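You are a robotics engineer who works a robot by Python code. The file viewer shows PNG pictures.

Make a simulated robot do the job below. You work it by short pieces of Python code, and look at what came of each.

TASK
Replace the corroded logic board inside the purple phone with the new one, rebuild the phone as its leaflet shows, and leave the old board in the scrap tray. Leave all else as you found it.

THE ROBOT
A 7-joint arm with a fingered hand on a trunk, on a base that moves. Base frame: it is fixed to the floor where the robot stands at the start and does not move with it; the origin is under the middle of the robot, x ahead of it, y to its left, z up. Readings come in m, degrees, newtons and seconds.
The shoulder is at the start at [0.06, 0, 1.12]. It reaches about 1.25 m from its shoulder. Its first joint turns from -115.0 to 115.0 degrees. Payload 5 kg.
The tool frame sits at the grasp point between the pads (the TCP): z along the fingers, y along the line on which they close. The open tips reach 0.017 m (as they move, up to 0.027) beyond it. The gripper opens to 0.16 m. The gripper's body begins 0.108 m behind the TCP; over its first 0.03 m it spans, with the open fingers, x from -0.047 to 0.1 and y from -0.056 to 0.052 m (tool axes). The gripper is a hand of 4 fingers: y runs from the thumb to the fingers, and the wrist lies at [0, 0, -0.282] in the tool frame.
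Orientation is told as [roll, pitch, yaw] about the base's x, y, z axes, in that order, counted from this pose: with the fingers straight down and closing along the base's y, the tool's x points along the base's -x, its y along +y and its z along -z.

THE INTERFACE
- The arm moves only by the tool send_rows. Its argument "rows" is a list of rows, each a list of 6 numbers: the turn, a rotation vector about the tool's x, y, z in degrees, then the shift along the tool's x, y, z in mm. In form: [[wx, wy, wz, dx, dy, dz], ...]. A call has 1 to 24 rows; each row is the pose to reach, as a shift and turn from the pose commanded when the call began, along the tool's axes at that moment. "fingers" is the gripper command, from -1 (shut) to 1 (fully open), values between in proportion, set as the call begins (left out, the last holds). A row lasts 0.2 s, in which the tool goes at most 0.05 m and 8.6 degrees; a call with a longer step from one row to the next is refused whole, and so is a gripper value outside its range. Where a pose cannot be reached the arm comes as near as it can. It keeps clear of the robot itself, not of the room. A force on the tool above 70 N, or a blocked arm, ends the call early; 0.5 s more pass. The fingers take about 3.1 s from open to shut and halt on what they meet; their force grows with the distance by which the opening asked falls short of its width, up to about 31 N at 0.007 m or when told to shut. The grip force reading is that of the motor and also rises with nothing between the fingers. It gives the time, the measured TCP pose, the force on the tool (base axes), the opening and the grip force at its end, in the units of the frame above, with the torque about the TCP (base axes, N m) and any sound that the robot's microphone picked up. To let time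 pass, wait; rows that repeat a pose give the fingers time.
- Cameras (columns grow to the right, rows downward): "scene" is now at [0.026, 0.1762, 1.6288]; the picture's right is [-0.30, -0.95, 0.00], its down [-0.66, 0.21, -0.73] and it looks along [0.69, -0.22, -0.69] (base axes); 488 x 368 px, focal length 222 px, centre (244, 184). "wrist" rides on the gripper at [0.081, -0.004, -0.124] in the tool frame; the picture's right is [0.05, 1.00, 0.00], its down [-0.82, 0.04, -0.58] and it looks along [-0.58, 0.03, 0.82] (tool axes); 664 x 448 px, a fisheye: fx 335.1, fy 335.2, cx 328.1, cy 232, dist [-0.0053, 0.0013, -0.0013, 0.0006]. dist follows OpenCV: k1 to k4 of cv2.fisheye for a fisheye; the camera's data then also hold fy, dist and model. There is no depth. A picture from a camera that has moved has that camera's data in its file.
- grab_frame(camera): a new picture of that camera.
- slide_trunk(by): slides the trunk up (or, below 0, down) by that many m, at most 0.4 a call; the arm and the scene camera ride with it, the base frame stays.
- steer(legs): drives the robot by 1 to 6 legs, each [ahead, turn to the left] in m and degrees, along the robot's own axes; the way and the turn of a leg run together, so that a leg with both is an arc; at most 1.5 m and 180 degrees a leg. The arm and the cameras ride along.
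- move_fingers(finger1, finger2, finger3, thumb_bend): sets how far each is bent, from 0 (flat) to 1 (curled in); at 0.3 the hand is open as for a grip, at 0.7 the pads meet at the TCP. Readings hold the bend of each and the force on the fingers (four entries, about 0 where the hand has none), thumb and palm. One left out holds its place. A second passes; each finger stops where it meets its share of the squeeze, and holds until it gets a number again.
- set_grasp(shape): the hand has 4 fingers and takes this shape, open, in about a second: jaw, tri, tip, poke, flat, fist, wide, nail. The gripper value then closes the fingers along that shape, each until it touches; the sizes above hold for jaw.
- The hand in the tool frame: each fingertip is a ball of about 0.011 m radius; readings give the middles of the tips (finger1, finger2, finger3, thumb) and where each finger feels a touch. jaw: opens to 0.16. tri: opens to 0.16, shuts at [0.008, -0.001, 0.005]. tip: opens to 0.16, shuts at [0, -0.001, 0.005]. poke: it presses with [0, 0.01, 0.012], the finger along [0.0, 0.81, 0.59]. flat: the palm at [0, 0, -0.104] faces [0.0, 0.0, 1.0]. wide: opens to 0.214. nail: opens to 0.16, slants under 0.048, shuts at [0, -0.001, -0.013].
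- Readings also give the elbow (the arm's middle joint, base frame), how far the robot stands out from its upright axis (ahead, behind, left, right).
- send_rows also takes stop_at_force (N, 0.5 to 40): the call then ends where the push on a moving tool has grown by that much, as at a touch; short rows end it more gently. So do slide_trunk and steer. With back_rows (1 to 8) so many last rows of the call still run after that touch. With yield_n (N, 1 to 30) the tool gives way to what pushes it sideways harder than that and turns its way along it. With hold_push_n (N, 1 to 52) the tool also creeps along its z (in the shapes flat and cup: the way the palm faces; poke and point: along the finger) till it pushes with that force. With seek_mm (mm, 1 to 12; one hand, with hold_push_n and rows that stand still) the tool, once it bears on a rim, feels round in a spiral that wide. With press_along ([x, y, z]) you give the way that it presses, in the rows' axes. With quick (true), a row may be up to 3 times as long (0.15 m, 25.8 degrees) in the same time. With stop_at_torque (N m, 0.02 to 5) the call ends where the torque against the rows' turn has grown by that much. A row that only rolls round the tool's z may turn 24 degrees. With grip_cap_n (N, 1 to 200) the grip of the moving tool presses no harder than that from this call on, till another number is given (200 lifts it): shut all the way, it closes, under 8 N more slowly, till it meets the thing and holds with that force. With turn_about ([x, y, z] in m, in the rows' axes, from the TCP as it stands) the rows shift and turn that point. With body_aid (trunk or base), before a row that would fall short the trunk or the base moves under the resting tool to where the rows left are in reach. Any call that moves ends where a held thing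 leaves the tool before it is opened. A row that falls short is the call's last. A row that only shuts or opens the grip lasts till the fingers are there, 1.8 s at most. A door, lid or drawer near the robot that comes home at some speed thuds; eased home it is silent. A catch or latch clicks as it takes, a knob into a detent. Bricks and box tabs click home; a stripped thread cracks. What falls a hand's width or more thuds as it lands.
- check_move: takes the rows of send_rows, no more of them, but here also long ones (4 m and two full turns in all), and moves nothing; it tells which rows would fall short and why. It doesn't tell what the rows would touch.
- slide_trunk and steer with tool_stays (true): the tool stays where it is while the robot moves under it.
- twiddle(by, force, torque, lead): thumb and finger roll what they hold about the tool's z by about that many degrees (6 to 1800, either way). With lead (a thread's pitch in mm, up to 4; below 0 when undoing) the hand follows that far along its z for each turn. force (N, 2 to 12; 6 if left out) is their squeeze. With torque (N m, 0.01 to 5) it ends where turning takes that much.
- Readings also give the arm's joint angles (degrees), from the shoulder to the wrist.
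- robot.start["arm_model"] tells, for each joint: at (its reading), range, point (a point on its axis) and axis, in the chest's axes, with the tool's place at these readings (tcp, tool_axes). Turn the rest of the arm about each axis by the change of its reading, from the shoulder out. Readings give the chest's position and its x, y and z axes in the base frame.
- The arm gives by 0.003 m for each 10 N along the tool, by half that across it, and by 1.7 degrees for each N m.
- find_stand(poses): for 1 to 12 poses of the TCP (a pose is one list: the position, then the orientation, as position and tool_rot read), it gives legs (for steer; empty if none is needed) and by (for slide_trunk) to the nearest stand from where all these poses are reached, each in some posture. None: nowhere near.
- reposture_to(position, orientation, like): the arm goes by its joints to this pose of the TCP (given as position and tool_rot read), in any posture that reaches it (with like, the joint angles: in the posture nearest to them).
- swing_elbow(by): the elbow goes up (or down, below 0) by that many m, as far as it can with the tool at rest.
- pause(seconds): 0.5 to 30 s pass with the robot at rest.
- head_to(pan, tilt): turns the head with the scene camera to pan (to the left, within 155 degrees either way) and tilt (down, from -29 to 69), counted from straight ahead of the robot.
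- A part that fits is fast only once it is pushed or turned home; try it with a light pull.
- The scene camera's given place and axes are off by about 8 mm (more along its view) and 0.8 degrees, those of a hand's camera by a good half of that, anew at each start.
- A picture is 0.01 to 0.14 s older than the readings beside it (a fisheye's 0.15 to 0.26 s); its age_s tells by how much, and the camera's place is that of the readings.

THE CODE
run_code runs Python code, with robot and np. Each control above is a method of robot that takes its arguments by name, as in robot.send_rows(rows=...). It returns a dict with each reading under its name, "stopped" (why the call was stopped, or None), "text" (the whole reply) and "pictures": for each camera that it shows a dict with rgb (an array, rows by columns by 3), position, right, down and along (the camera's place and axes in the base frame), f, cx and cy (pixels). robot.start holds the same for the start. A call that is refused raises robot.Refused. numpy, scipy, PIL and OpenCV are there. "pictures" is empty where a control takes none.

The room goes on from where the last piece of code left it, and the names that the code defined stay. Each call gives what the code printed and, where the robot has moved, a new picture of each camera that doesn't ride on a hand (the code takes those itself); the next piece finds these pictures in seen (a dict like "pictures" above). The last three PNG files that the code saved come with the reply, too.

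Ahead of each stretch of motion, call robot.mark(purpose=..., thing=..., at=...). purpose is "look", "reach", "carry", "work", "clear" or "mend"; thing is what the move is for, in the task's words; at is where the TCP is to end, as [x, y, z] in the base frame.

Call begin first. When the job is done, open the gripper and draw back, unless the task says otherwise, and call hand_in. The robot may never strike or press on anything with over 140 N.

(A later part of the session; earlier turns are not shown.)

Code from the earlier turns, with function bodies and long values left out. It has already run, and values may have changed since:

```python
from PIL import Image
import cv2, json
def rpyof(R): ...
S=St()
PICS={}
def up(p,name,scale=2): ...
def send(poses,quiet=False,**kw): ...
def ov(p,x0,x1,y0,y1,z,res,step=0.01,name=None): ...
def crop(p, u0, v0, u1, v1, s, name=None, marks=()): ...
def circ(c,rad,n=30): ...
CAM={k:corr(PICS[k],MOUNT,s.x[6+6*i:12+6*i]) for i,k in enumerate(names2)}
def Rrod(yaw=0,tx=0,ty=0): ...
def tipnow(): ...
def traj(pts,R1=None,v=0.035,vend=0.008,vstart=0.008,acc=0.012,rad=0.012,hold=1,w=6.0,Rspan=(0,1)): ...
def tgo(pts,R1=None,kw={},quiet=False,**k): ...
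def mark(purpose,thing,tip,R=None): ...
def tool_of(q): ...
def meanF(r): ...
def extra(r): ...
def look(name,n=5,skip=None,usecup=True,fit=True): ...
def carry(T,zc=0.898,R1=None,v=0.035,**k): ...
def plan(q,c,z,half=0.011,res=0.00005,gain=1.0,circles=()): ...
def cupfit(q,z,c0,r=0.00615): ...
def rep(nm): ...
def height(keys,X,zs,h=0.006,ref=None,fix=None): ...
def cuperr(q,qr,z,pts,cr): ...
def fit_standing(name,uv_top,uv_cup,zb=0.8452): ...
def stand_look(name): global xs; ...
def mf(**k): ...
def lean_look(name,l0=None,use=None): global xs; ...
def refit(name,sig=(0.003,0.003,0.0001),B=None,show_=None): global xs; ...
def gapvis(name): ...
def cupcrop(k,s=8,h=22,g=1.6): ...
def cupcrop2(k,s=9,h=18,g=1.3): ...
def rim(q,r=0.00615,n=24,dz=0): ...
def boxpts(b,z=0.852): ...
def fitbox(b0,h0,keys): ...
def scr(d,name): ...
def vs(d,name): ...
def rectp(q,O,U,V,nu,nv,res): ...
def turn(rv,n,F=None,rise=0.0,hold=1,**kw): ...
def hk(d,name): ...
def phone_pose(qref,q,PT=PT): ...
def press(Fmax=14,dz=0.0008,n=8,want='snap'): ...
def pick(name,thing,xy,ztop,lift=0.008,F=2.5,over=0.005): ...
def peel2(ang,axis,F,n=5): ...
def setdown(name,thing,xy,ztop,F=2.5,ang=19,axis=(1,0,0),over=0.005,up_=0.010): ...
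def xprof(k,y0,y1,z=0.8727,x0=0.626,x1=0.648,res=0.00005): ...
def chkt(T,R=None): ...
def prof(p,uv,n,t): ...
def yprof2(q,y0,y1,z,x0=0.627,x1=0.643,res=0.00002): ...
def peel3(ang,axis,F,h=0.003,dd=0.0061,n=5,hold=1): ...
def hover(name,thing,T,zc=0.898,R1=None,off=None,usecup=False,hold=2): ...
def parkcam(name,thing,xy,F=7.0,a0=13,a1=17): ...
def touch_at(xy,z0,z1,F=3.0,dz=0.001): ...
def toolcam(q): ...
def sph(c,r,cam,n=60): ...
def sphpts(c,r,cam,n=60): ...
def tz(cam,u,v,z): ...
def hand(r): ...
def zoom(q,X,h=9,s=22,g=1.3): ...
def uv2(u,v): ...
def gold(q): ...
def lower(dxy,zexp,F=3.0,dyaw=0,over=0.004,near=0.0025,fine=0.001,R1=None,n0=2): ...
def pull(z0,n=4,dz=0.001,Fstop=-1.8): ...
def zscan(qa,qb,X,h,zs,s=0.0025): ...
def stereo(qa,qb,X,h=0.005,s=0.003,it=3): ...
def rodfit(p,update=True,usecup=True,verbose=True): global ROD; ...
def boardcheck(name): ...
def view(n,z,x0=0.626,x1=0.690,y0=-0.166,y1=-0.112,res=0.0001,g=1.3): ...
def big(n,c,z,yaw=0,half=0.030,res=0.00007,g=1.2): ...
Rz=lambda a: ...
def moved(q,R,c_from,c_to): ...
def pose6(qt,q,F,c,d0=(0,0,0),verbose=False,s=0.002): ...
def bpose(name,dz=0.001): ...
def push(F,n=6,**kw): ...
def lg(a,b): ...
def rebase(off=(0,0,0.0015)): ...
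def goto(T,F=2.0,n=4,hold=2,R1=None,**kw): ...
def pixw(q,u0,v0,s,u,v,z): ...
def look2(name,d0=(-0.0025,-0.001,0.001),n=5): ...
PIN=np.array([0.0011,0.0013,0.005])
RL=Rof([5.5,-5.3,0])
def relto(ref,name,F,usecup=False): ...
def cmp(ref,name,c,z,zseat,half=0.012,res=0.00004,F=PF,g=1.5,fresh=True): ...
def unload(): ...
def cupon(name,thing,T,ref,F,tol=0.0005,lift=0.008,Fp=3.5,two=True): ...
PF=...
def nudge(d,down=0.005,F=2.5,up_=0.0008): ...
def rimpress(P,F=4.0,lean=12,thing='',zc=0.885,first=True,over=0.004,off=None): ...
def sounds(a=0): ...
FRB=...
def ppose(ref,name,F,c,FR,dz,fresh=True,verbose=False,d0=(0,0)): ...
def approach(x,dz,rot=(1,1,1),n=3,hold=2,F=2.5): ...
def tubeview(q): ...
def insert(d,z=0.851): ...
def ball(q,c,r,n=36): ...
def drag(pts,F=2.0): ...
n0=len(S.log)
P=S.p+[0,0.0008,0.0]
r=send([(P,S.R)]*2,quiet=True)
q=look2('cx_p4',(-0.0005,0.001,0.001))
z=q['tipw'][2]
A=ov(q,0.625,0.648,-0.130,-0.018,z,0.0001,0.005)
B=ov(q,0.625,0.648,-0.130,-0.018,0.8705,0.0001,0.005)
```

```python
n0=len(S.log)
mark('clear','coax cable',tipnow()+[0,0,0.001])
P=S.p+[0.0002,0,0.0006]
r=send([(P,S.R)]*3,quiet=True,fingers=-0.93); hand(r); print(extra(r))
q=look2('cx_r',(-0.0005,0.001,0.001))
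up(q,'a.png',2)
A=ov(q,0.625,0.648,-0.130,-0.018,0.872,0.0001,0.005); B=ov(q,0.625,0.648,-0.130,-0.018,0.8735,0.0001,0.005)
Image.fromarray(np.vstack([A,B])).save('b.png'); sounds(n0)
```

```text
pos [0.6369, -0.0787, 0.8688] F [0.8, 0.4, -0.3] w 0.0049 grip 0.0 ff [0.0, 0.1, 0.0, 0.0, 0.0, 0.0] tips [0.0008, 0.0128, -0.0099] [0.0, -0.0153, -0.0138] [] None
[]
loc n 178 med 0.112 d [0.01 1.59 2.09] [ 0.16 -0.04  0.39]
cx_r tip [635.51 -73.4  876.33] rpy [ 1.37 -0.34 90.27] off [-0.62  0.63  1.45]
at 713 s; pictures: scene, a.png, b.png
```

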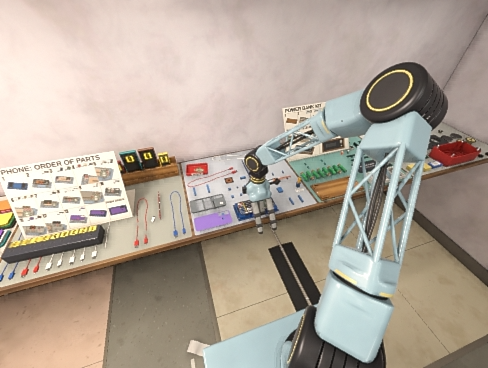

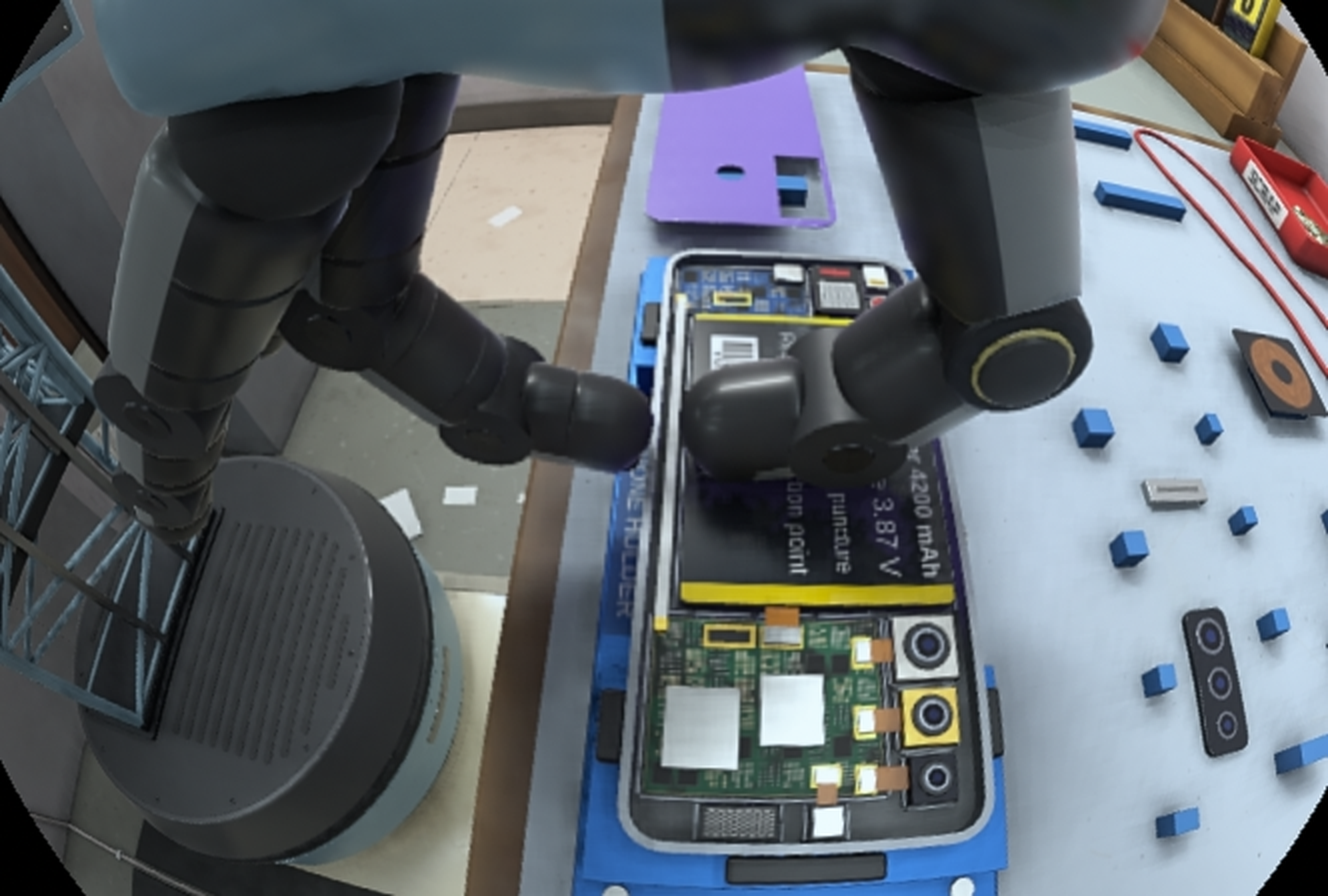

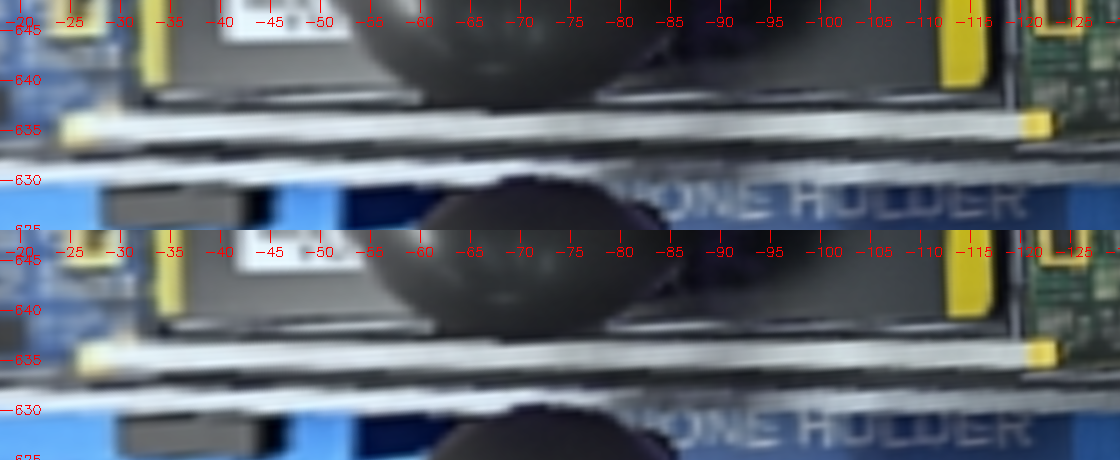

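```python
print(PIN, rpyof(RL))
n0=len(S.log)
S.tip=np.array(PIN,float); S.off=np.array([0,0,0.001])
t0=tipnow(); print(t0)
Tl=np.array([0.7406,-0.3473,0.879])
mark('reach','suction lifter',Tl,RL)
ps_=traj([t0+[0,0,0.045],Tl+[0,0,0.06]],RL,v=0.04,rad=0.03,Rspan=(0.12,0.95))
print(len(ps_)); print(chkt(ps_) if False else '')
for p_,R_ in ps_: print(np.round(p_,4),np.round(rpyof(R_),1))
```

```text
[0.0011 0.0013 0.005 ] [ 5.5 -5.3  0. ]
[ 0.6351 -0.0793  0.8642]
23

[ 0.6365 -0.0782  0.8726] [ 1.5  0.  89.7]
[ 0.6365 -0.0782  0.8812] [ 1.5  0.  89.7]
[ 0.6367 -0.0789  0.8949] [ 1.5  0.  89.7]
[ 0.6396 -0.0862  0.9097] [ 1.5 -0.1 88.5]
[ 0.6454 -0.1007  0.9165] [ 1.5 -0.6 82.8]
[ 0.6517 -0.1167  0.9184] [ 1.5 -1.  77.1]
[ 0.658  -0.1328  0.9202] [ 1.5 -1.5 71.5]
[ 0.6642 -0.1489  0.922 ] [ 1.6 -2.  65.8]
[ 0.6705 -0.1649  0.9237] [ 1.8 -2.4 60.1]
[ 0.6767 -0.181   0.9255] [ 2.  -2.8 54.4]
[ 0.6829 -0.1971  0.9273] [ 2.2 -3.2 48.8]
[ 0.6891 -0.2131  0.929 ] [ 2.5 -3.6 43.1]
[ 0.6953 -0.2292  0.9308] [ 2.8 -3.9 37.4]
[ 0.7015 -0.2452  0.9325] [ 3.2 -4.3 31.7]
[ 0.7076 -0.2612  0.9343] [ 3.5 -4.5 26. ]
[ 0.7137 -0.2773  0.936 ] [ 3.9 -4.8 20.3]
[ 0.7198 -0.2933  0.9378] [ 4.4 -5.  14.6]
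[ 0.7259 -0.3093  0.9396] [ 4.8 -5.1  8.9]
[ 0.732  -0.3252  0.9413] [ 5.2 -5.3  3.1]
[ 0.7369 -0.338   0.9427] [ 5.5 -5.3 -0. ]
[ 0.74   -0.3459  0.9436] [ 5.5 -5.3 -0. ]
[ 0.7412 -0.3491  0.9439] [ 5.5 -5.3 -0. ]
[ 0.7412 -0.3491  0.9439] [ 5.5 -5.3 -0. ]
at 713 s; pictures: none, as the robot has not moved
```

```python
r=send(ps_[:-1],quiet=True,grip_cap_n=200); print(r['stopped'],extra(r))
r=robot.set_grasp(shape='tip'); print(r['width'],r['stopped'])
S.off=np.array([0,0,0.001])
r=tgo([Tl+[0,0,0.008]-S.off],RL,v=0.012,kw=dict(fingers=-0.68),quiet=True,hold=5); hand(r)
q=look2('lf_h',(0.0005,0.0005,0.001)); up(q,'a.png',2); sounds(n0)
```

```text
None []
0.1591 None
pos [0.7417, -0.3502, 0.8887] F [-0.7, 1.4, 0.7] w 0.0293 grip 0.1 ff [0.0, 0.1, 0.0, 0.0, 0.0, 0.0] tips [-0.0005, 0.0203, 0.0062] [0.0008, -0.0312, 0.0031] [] None
loc n 205 med 0.145 d [0.19 1.01 1.17] [-0.05 -0.16  0.19]
lf_h tip [ 741.26 -347.53  886.03] rpy [ 5.64 -5.41  0.13] off [ 0.66 -0.23  0.03]
at 722 s; pictures: scene, a.png
```

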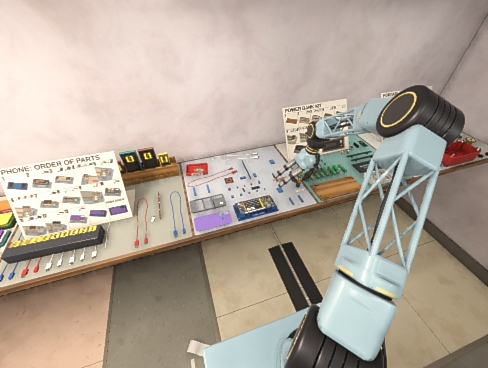

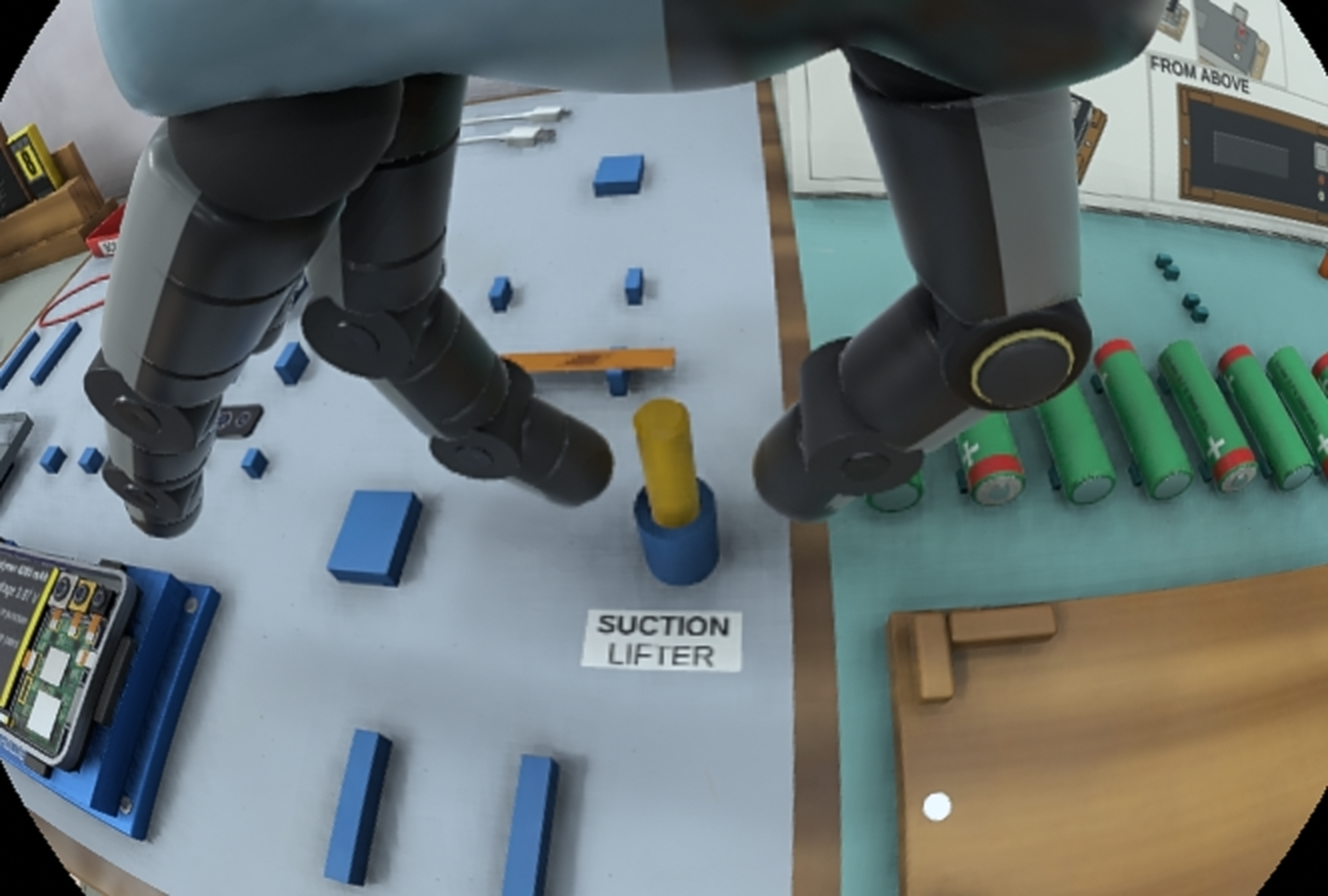

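```python
ks=[k for k in CAM if k.startswith(('lf','lift','rg','tube'))]; print(ks)
m=[circ([0.7406,-0.3473,z],0.005,24) for z in (0.869,0.886)]
ims=[crop(CAM['lf_h'],290,180,390,310,6,marks=m)]
for k in ks:
    if k!='lf_h' and not k.startswith('tube'): ims.append(crop(CAM[k],290,180,390,310,6,marks=m)); print(k)
Image.fromarray(np.hstack(ims[:3])).save('a.png')
print([k for k in PICS][-110:-40])
```

```text
['rg1', 'rg2', 'tube_h', 'tube_c', 'tube_i', 'tube_h2', 'tube_i2', 'tube_i3', 'tube_i4', 'tube_h3', 'tube_i5', 'lf_h']
rg1
rg2
['f11', 'f12', 'f13', 'f14', 'k9', 'r1', 'r2', 'r3', 'ob_h', 'ob_c', 'ob_o', 'ob_2', 'ob_3', 'ob2_c', 'ob2_o', 'tray_h', 'tray_p', 'tray_r', 'nb_h', 'nb_c', 'nb_o', 'nb_ph', 'nb_p', 'nb_pp', 'nb_pull', 'nb_ph2', 'nb_p2', 'nb_p3', 'nb_p4', 'nb_p5', 'nb_p6', 'nb_p7', 'nb_r', 'tube_h2', 'tube_i2', 'tube_i3', 'tube_i4', 'g_h', 'g_c', 'g_s', 'g_o', 'g_h2', 'g_c2', 'g_s2', 'g_o2', 'g_ph', 'g_p', 'g_p2', 'g_r', 'g_f', 'g_f2', 'k_h', 'k_c', 'k_s', 'k_o', 'k_ph', 'k_p', 'k_f', 'r4', 'r5', 'r6', 'y_h', 'y_c', 'y_o', 'y_h2', 'y_c2', 'y_o2', 'y_ph', 'y_p', 'y_q']
at 722 s; pictures: a.png
```

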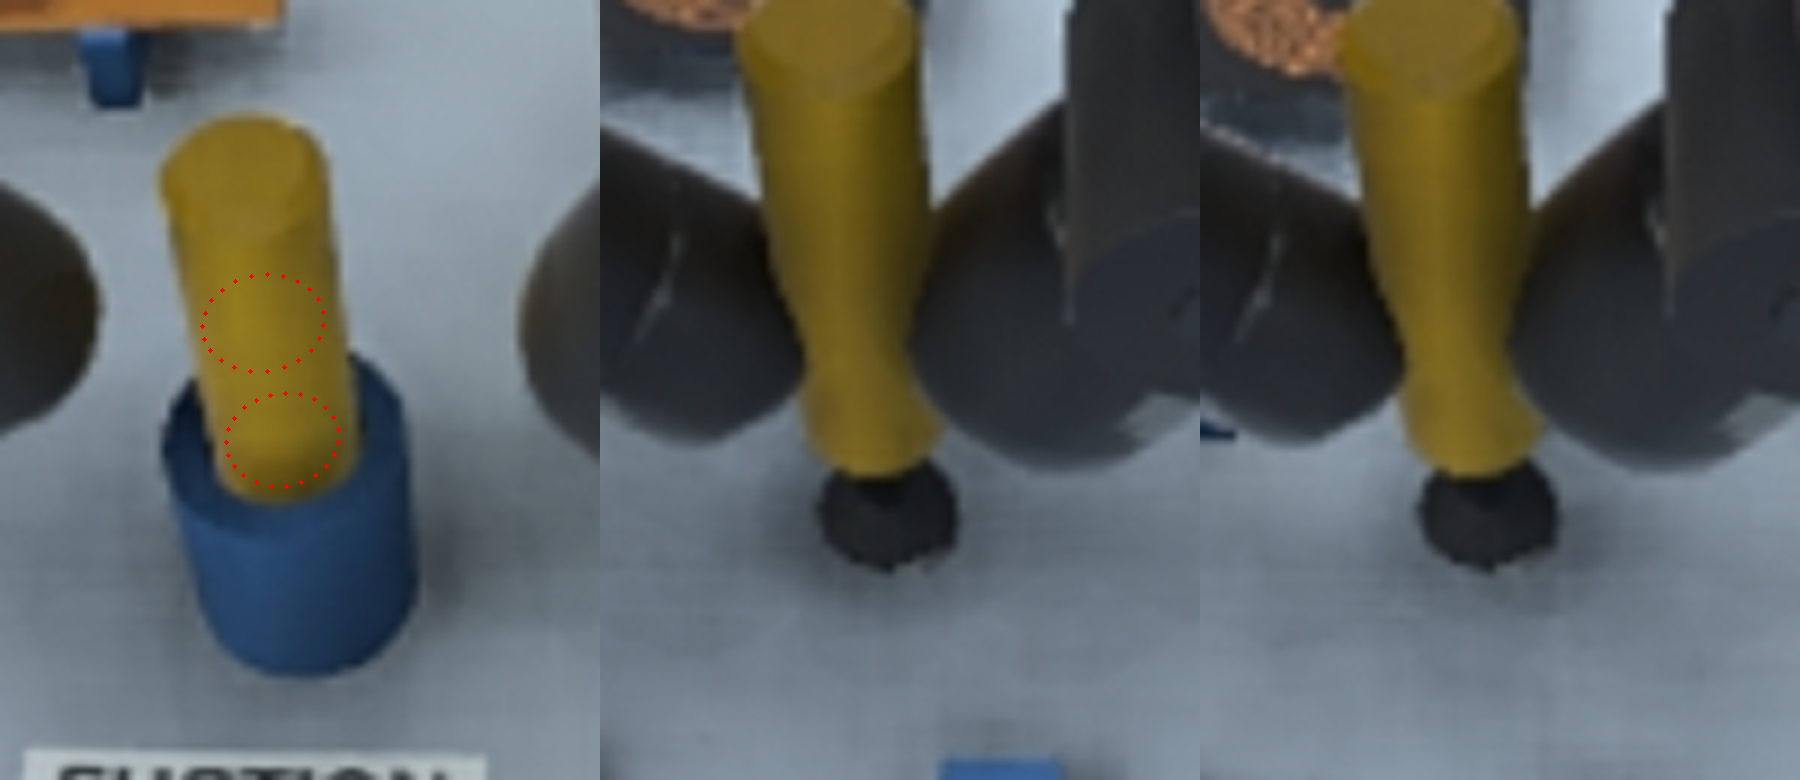

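```python
ims=[plan(CAM[k],(0.7406,-0.3473),0.903,half=0.013,res=0.00005,gain=1.8,circles=[((0.7406,-0.3473),0.0062)]) for k in ('r1','r4','lf_h')]
ims2=[plan(CAM[k],(0.7406,-0.3473),0.869,half=0.013,res=0.00005,gain=1.8,circles=[((0.7406,-0.3473),0.0062)]) for k in ('r1','r4','lf_h')]
Image.fromarray(np.vstack([np.hstack(ims),np.hstack(ims2)])).save('a.png')
for k in ('r1','r2','r3','r4','r5','r6'): print(k, np.round(CAM[k].get('tipw',np.zeros(3))*1000,2), np.round(CAM[k].get('tip',np.zeros(3))*1000,2), np.round(CAM[k].get('ax',np.zeros(3)),3))
```

```text
r1 [ 739.93 -349.08  920.97] [1.6 0.5 0. ] [0. 0. 1.]
r2 [ 739.92 -348.74  877.76] [1.1 1.3 5. ] [0. 0. 1.]
r3 [ 740.48 -347.51  878.89] [1.1 1.3 5. ] [0. 0. 1.]
r4 [ 741.91 -347.19  886.98] [1.1 1.3 5. ] [0. 0. 0.]
r5 [ 740.77 -347.06  879.55] [1.1 1.3 5. ] [0. 0. 0.]
r6 [ 740.76 -347.26  879.39] [1.1 1.3 5. ] [0. 0. 0.]
at 722 s; pictures: a.png
```

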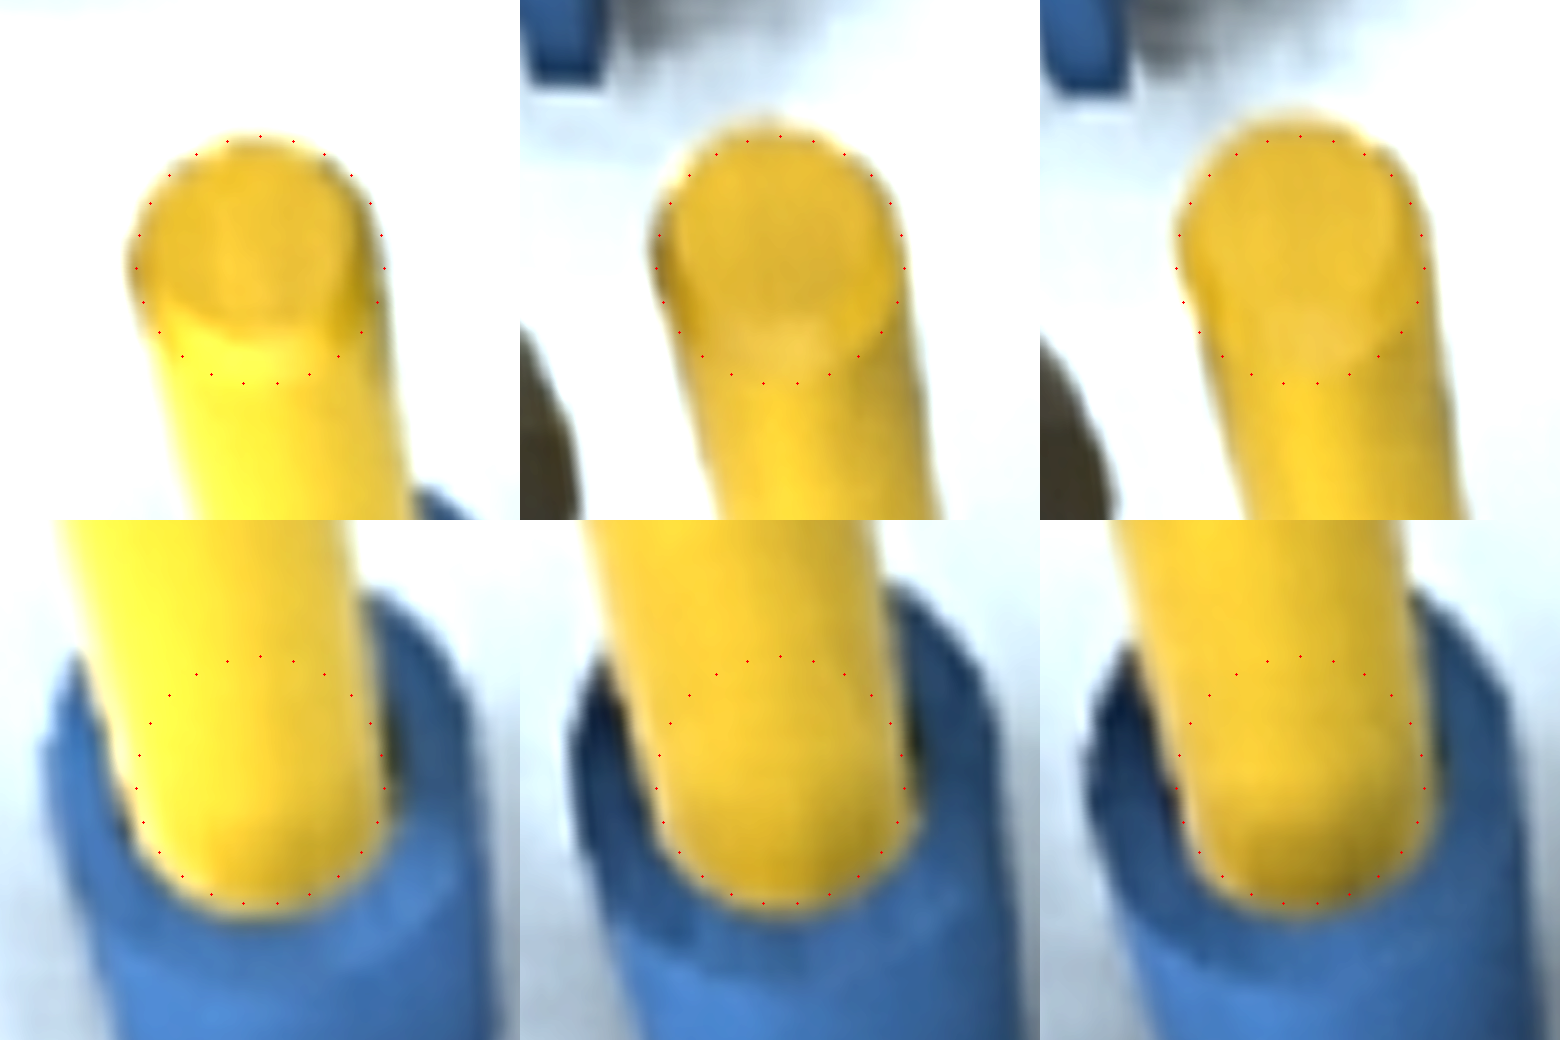

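```python
n0=len(S.log)
Tl2=np.array([0.7408,-0.3475,0.8793])
r=goto(Tl2,F=0,n=3,hold=2,fingers=-0.76)
q=look2('lf_h2',(0.0005,0.0005,0.001))
```

```text
pos [0.7417, -0.3505, 0.8824] F [-0.4, 0.2, 0.2] w 0.0203 grip 0.1 ff [0.1, 0.0, 0.0, 0.1, 0.0, 0.0] tips [0.0001, 0.0194, 0.006] [0.0005, -0.0221, 0.0042] [] None
loc n 226 med 0.129 d [0.47 1.28 1.27] [-0.2  -0.16  0.12]
lf_h2 tip [ 741.3 -348.   879.4] rpy [ 5.64 -5.39  0.12] off [ 1.16 -0.73  0.13]
at 723 s; pictures: scene
```

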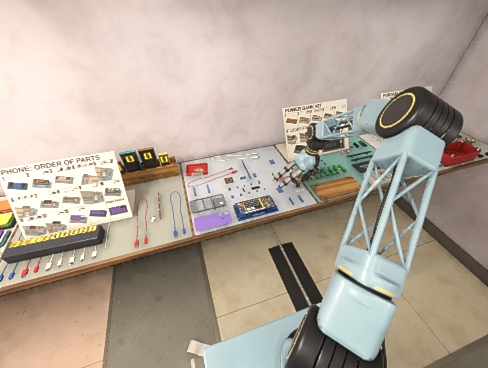

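```python
n0=len(S.log)
r=send([(S.p+[-0.0002,0.0003,0],S.R)]*2,quiet=True,fingers=-1,grip_cap_n=200); hand(r)
if r['finger_force']<25:
    r=send([(S.p,S.R)]*2,quiet=True); hand(r)
q=look2('lf_c',(0.0005,0.0005,0.001)); up(q,'a.png',2)
```

```text
pos [0.7416, -0.3504, 0.8823] F [-0.5, -0.4, 0.5] w 0.0112 grip 30.7 ff [0.0, 27.3, 0.0, 0.1, 27.4, 0.0] tips [-0.0005, 0.0135, 0.0059] [0.0004, -0.0155, 0.0031] ['touch: [-, [0.0, 0.0059, 0.005], -, [0.0001, -0.007, 0.0038]]'] None
loc n 252 med 0.127 d [0.33 1.31 1.42] [-0.21 -0.17  0.1 ]
lf_c tip [ 741.19 -348.02  879.47] rpy [ 5.63 -5.39  0.11] off [ 1.24 -1.04  0.2 ]
at 724 s; pictures: scene, a.png
```

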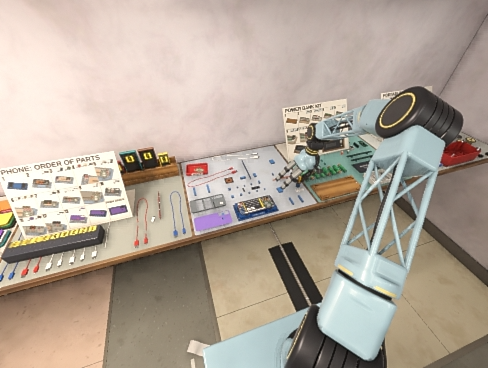

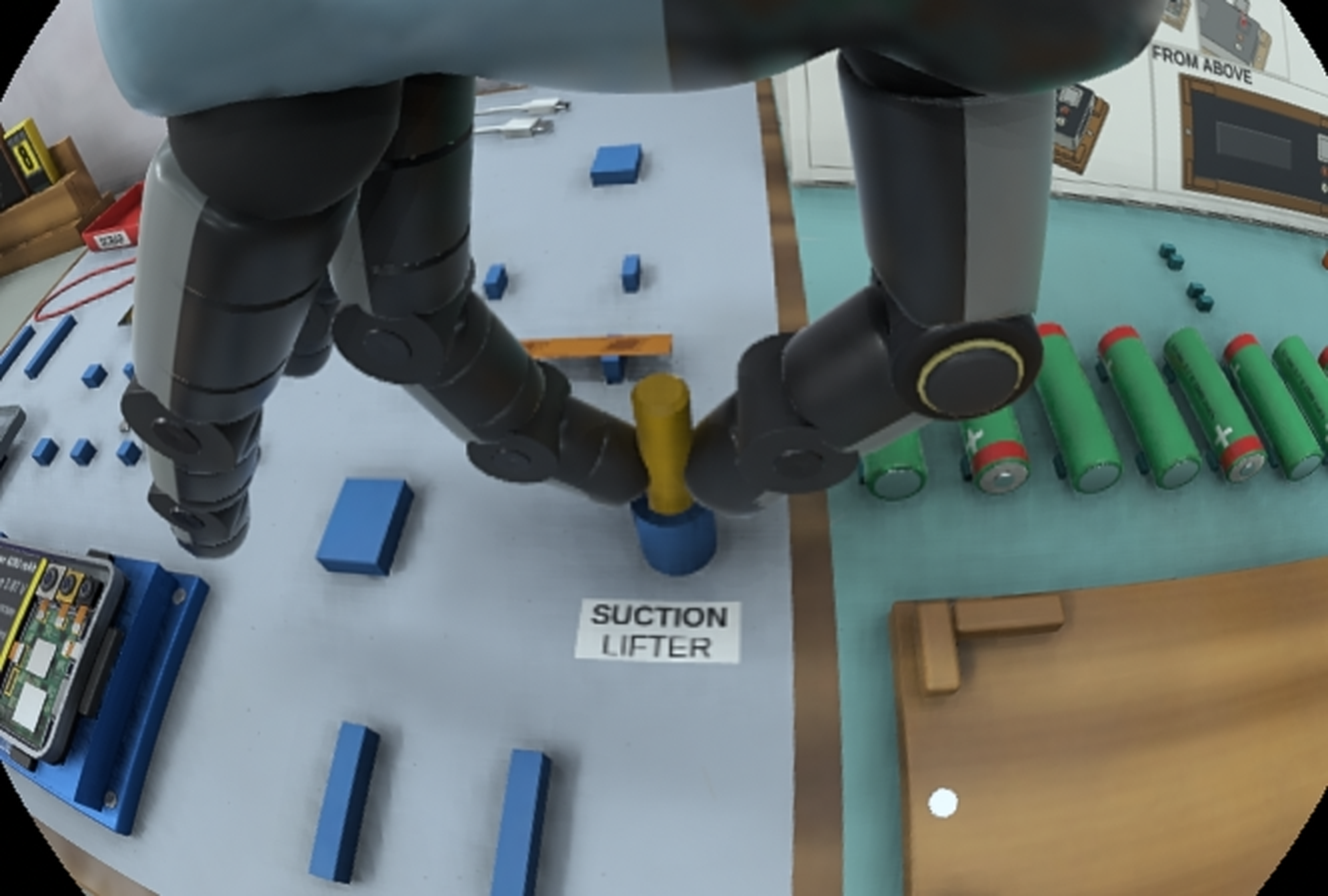

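```python
n0=len(S.log)
ROD=PICS['ob_3']['rod'].copy(); S.tip=np.array([0.0044,-0.0012,0.0398]); S.ax=np.array([0.0944,-0.1038,0.9901])
S.off=np.array([0.0012,-0.001,0.0002])
t0=tipnow(); print(t0)
lean=18
R1=Rrod(0,0,-lean); c,s=np.cos(np.radians(lean)),np.sin(np.radians(lean))
Pc=np.array([0.6355,-0.0746,0.8725]); Tc=Pc+[0.0061*c,0,0.0061*s]
mark('reach','coax cable',Tc,R1)
r=tgo([t0+[0,0,0.042]],None,v=0.012,quiet=True,hold=0,vstart=0.004,acc=0.004); print(r['force'],r['stopped'],extra(r))
q=look('lf_o'); up(q,'a.png',2)
```

```text
[ 0.7399 -0.3461  0.8442]
[-0.7, -0.2, -0.6] None []
rod tip [ 4.82 -1.5  40.28] pitch 6.03 roll -4.57 med 0.15 pinch x 1.10
loc n 249 med 0.123 d [-0.33  1.33  1.3 ] [-0.22 -0.17  0.15]
lf_o tip [ 740.42 -347.39  886.38] lean [-0.57  0.98] off [ 0.91 -1.01  0.69] ['touch: [-, [-0.0003, 0.0065, 0.0054], -, [-0.0002, -0.0071, 0.003]]']
at 726 s; pictures: scene, a.png
```

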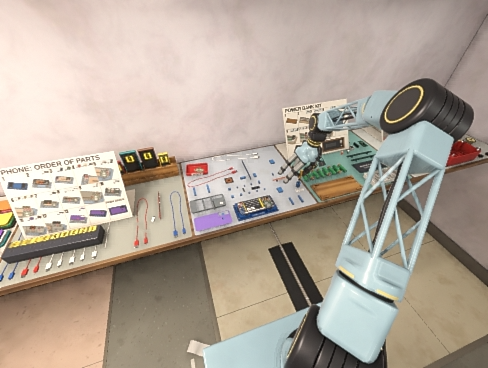

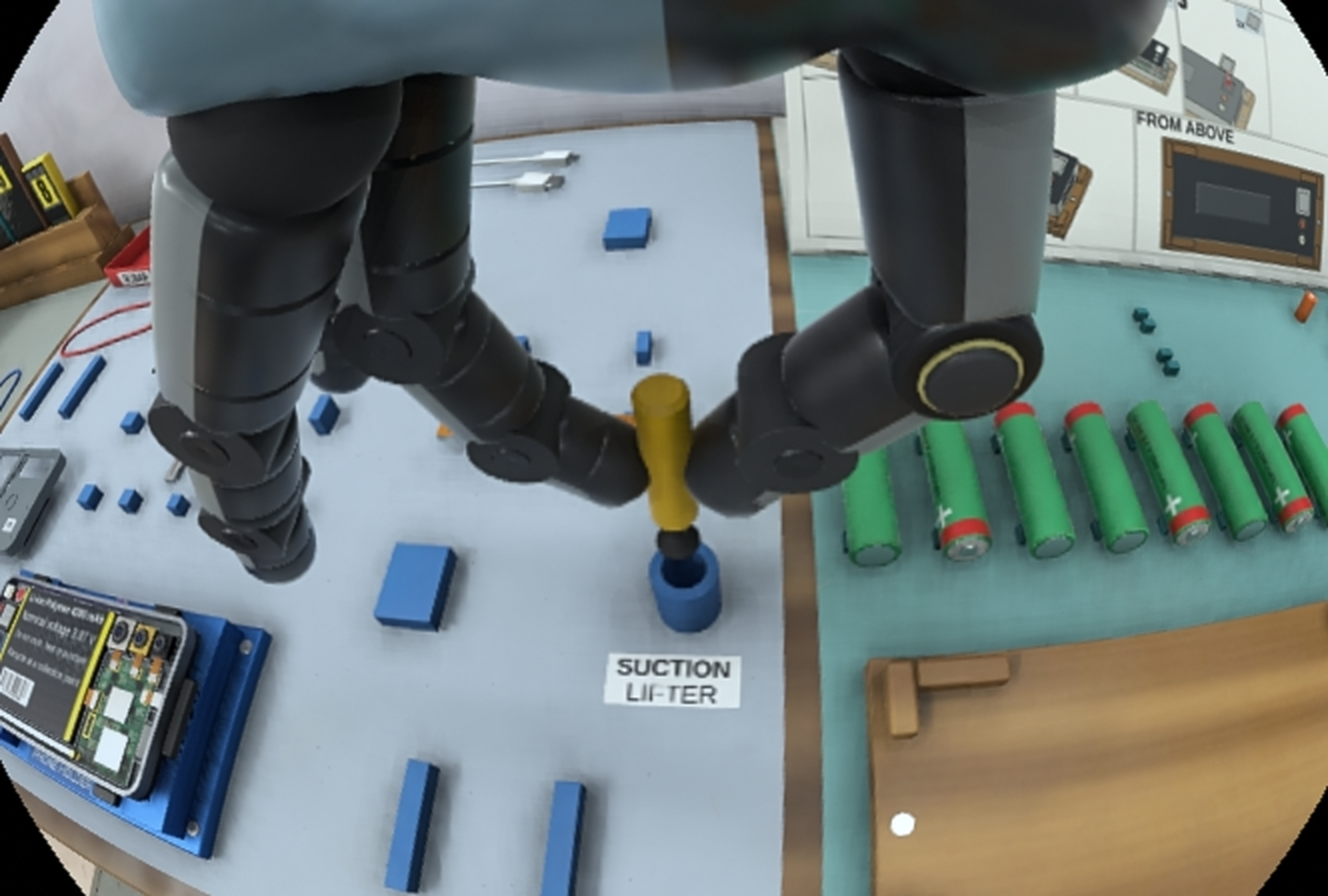

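```python
n0=len(S.log)
R1=Rrod(0,0,-lean); S.off=np.array([-0.0003,-0.0015,0.0013])
r=carry(Tc+[0,0,0.006],0.895,R1,hold=2); print(r['force'],r['stopped'],extra(r))
q=look('cx_ph2',usecup=False); up(q,'a.png',2)
A=ov(q,0.625,0.648,-0.130,-0.018,0.8728,0.0001,0.005,'b.png')
```

```text
[0.7, 0.5, -0.4] None []
rod tip [ 5.12 -1.41 40.09] pitch 6.57 roll -4.49 med 0.18 pinch x 1.10
loc n 167 med 0.154 d [ 0.01 -1.67  2.14] [-0.05 -0.14  0.09]
cx_ph2 tip [641.81 -75.38 881.44] lean [17.26  0.48] off [ 0.57 -2.36  2.3 ] ['touch: [-, [0.0, 0.0059, 0.0047], -, [0.0001, -0.0076, 0.0028]]']
at 729 s; pictures: scene, a.png, b.png
```

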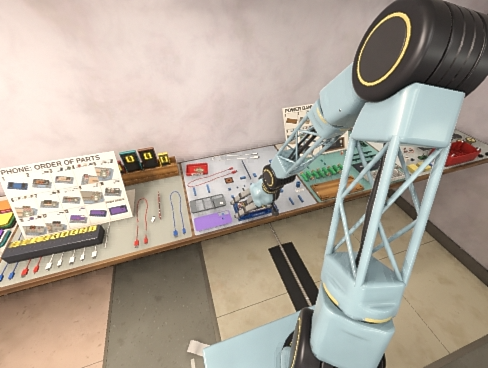

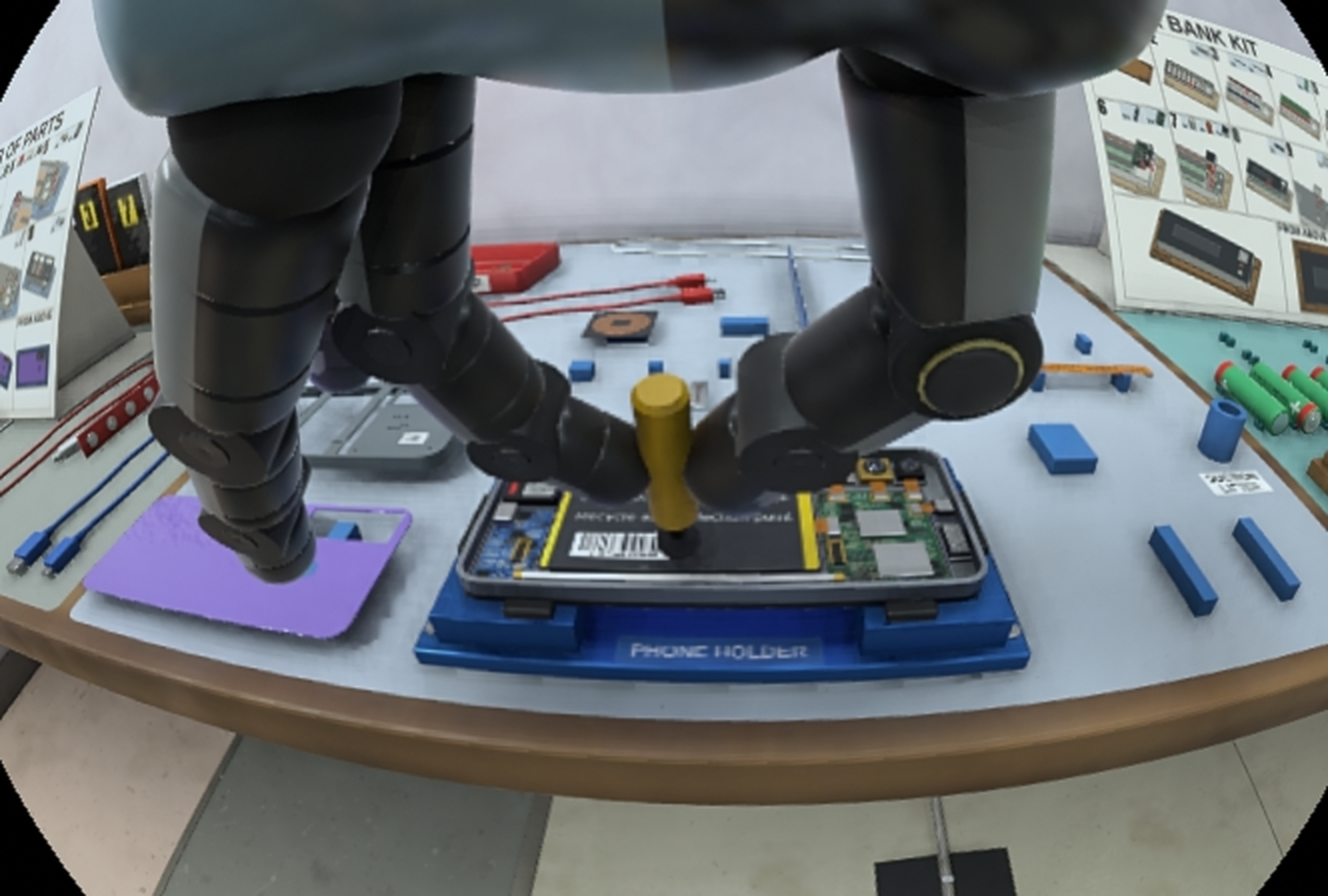

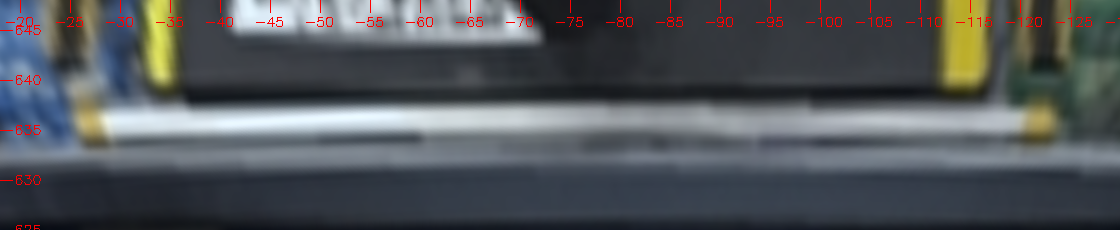

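```python
n0=len(S.log)
mark('work','coax cable',Tc)
r=lower((-0.0005,0.0005),Tc[2],F=3.0,near=0.002,n0=2,over=0.004)
q=look('cx_pp',usecup=False); crop(q,220,230,460,330,6,'a.png'); sounds(n0)
```

```text
lower: stopped in row 8:  of 8 tip [640.7 -72.5 870.1] F [-0.5, 0.3, 1.9] 30.6 ['heard: snap']
rod tip [ 4.99 -1.55 39.97] pitch 6.37 roll -4.72 med 0.19 pinch x 1.10
loc n 181 med 0.161 d [-1.21 -4.18  1.78] [-0.06 -0.39  0.34]
cx_pp tip [641.07 -75.79 872.87] lean [17.56  0.31] off [ 0.25 -3.12  2.6 ] ['touch: [-, [-0.0002, 0.0054, 0.0056], -, [0.0006, -0.0063, 0.0033]]']
447 730.9 ['heard: snap']
at 731 s; pictures: scene, a.png
```

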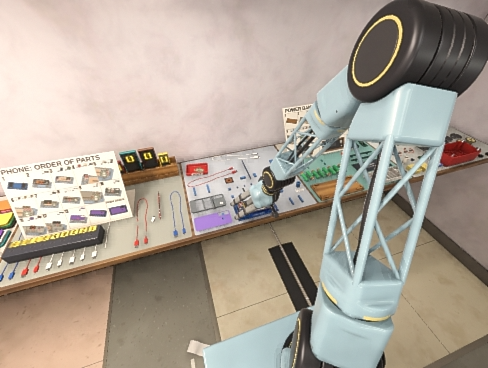

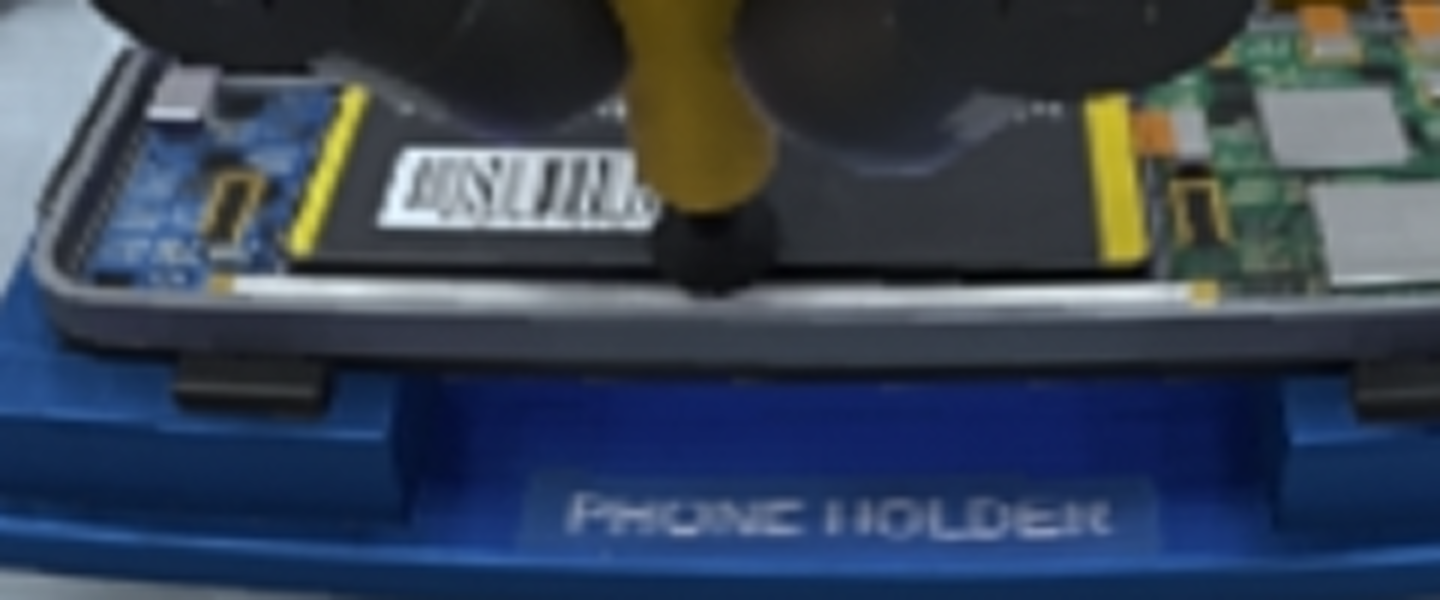

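```python
for k in ['flex_h','flex_c','flex_o','flex_ph','flex_p','flex_r','brk_c','brk_o','brk_p','brk_r','b1','b2','b3','mid_o','mid_p','mid_r','coil_c','coil_o','coil_p','coil_r','sens_h2','sens_c','lens_c','lens_o','lens_p','lens_r','c1','c2','c3','d1']:
    if k in CAM:
        q=CAM[k]; print(k,'tipw',np.round(q.get('tipw',np.zeros(3))*1000,2),'lean',np.round(np.degrees(q.get('axw',np.zeros(3))[:2]),1),'rpy',np.round(rpyof(tool_of(q)[1]),2),'tip',np.round(q.get('tip',np.zeros(3))*1000,1))
    else: print(k,'-', k in PICS)
ims=[cv2.resize(CAM[k]['rgb'][::-1,::-1],None,fx=1.3,fy=1.3) for k in ('flex_c','flex_o','flex_p','flex_r')]
Image.fromarray(np.vstack([np.hstack(ims[:2]),np.hstack(ims[2:])])).save('a.png')
print(len(FRB),len(PF)); print(FRB[:3],PF[:3])
```

```text
flex_h tipw [649.8  -72.28 879.87] lean [0.1 0.3] rpy [ 5.69 -5.48 -0.18] tip [ 4.3 -1.2 33.8]
flex_c tipw [649.63 -74.64 873.14] lean [-0.   0.3] rpy [ 5.71 -5.42 -0.15] tip [ 4.3 -1.2 33.8]
flex_o tipw [649.66 -74.63 880.9 ] lean [0.  0.3] rpy [ 5.71 -5.45 -0.13] tip [ 4.3 -1.2 33.8]
flex_ph tipw [ 814.22 -290.18  862.03] lean [-0.   0.4] rpy [ 5.72 -5.38 -0.26] tip [ 4.3 -1.1 33.8]
flex_p tipw [ 812.42 -292.07  855.22] lean [0.  0.2] rpy [ 5.65 -5.5  -0.27] tip [ 4.3 -1.1 33.8]
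flex_r tipw [ 812.54 -291.26  866.02] lean [ 0.3 18.4] rpy [24.86 -5.19 -2.04] tip [ 4.1 -1.4 33.8]
brk_c tipw [ 652.92 -122.99  873.89] lean [-1.   0.4] rpy [ 5.56 -5.25  0.  ] tip [ 4.9 -1.  33.8]
brk_o tipw [ 652.81 -123.42  880.36] lean [-0.1  0.6] rpy [ 5.59 -5.33  0.07] tip [ 4.6 -0.9 33.8]
brk_p tipw [797.56 -72.23 847.51] lean [0.  0.1] rpy [ 5.62 -5.44  0.01] tip [ 4.4 -1.4 33.8]
brk_r tipw [797.03 -71.93 858.59] lean [-18.7  -0.4] rpy [ 5.28 13.65 -0.02] tip [ 4.5 -1.3 33.8]
b1 tipw [ 668.46 -106.5   883.73] lean [0.1 0.3] rpy [ 5.73 -5.74 -0.53] tip [ 4.7 -1.2 33.8]
b2 tipw [ 667.01 -106.83  874.97] lean [ 0.  -0.2] rpy [ 5.67 -5.77 -0.48] tip [ 4.6 -1.4 33.8]
b3 tipw [ 667.15 -106.95  874.46] lean [0.6 1.1] rpy [ 5.7  -6.12 -0.14] tip [ 4.1 -0.5 33.8]
mid_o tipw [ 666.47 -107.26  884.61] lean [0.8 1.1] rpy [ 5.59 -5.84 -0.22] tip [ 4.5 -0.9 33.8]
mid_p tipw [758.49 100.05 858.87] lean [0.1 0.7] rpy [ 5.49 -5.76 -0.29] tip [ 4.6 -1.1 33.8]
mid_r tipw [759.01  99.72 865.47] lean [ 0.4 18.4] rpy [24.31 -5.29 -2.35] tip [ 4.6 -1.3 33.8]
coil_c tipw [666.86 -87.6  877.16] lean [-0.3  0.4] rpy [5.17 0.2  0.1 ] tip [ 2.2 -1.7 34.9]
coil_o tipw [666.97 -87.67 885.08] lean [-0.1  0.4] rpy [5.19 0.2  0.09] tip [ 2.3 -1.7 34.8]
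coil_p tipw [886.85 -22.32 853.77] lean [-0.3 -0.1] rpy [4.56 0.37 0.1 ] tip [ 2.4 -1.6 34.2]
coil_r tipw [886.24 -21.93 860.9 ] lean [-0.6 18.1] rpy [23.83  0.35  0.15] tip [ 2.5 -1.8 34.2]
sens_h2 tipw [ 665.08 -133.4   886.04] lean [-0.3  0. ] rpy [ 5.47 -0.11  0.44] tip [ 2.1 -1.8 35. ]
sens_c tipw [ 662.92 -131.27  876.84] lean [-0.9 -0.2] rpy [5.38 0.01 0.33] tip [ 2.4 -1.9 34.8]
lens_c tipw [ 691.4  -141.38  878.22] lean [-0.   0.1] rpy [ 2.51 -0.08  0.13] tip [ 5.7 -1.3 36.7]
lens_o tipw [ 691.38 -141.4   885.84] lean [ 0.2 -0.3] rpy [ 2.61 -0.14  0.2 ] tip [ 5.4 -1.5 37.2]
lens_p tipw [ 798.31 -139.51  846.33] lean [-0.1 -1.2] rpy [ 2.41 -0.09  0.04] tip [ 5.9 -1.7 36.8]
lens_r tipw [ 796.89 -139.33  856.01] lean [ 0.3 17.6] rpy [23.23 -0.1  -0.03] tip [ 6.8 -2.5 36.1]
c1 tipw [0. 0. 0.] lean [0. 0.] rpy [ 4.69 -0.07 -0.09] tip [0. 0. 0.]
c2 tipw [0. 0. 0.] lean [0. 0.] rpy [ 4.75 -0.1  -0.13] tip [0. 0. 0.]
c3 tipw [0. 0. 0.] lean [0. 0.] rpy [ 4.73 -0.14 -0.06] tip [0. 0. 0.]
d1 tipw [ 690.97 -140.26  890.24] lean [0.8 0.4] rpy [ 2.6  -0.21  0.25] tip [ 5.5 -1.4 36.5]
7 6
[(0.652, -0.162, 0.872, 0.005), (0.634, -0.166, 0.8735, 0.005), (0.6697, -0.162, 0.872, 0.004)] [(0.6912, -0.1547, 0.873, 0.004), (0.6697, -0.162, 0.872, 0.004), (0.652, -0.162, 0.872, 0.005)]
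at 731 s; pictures: a.png
```

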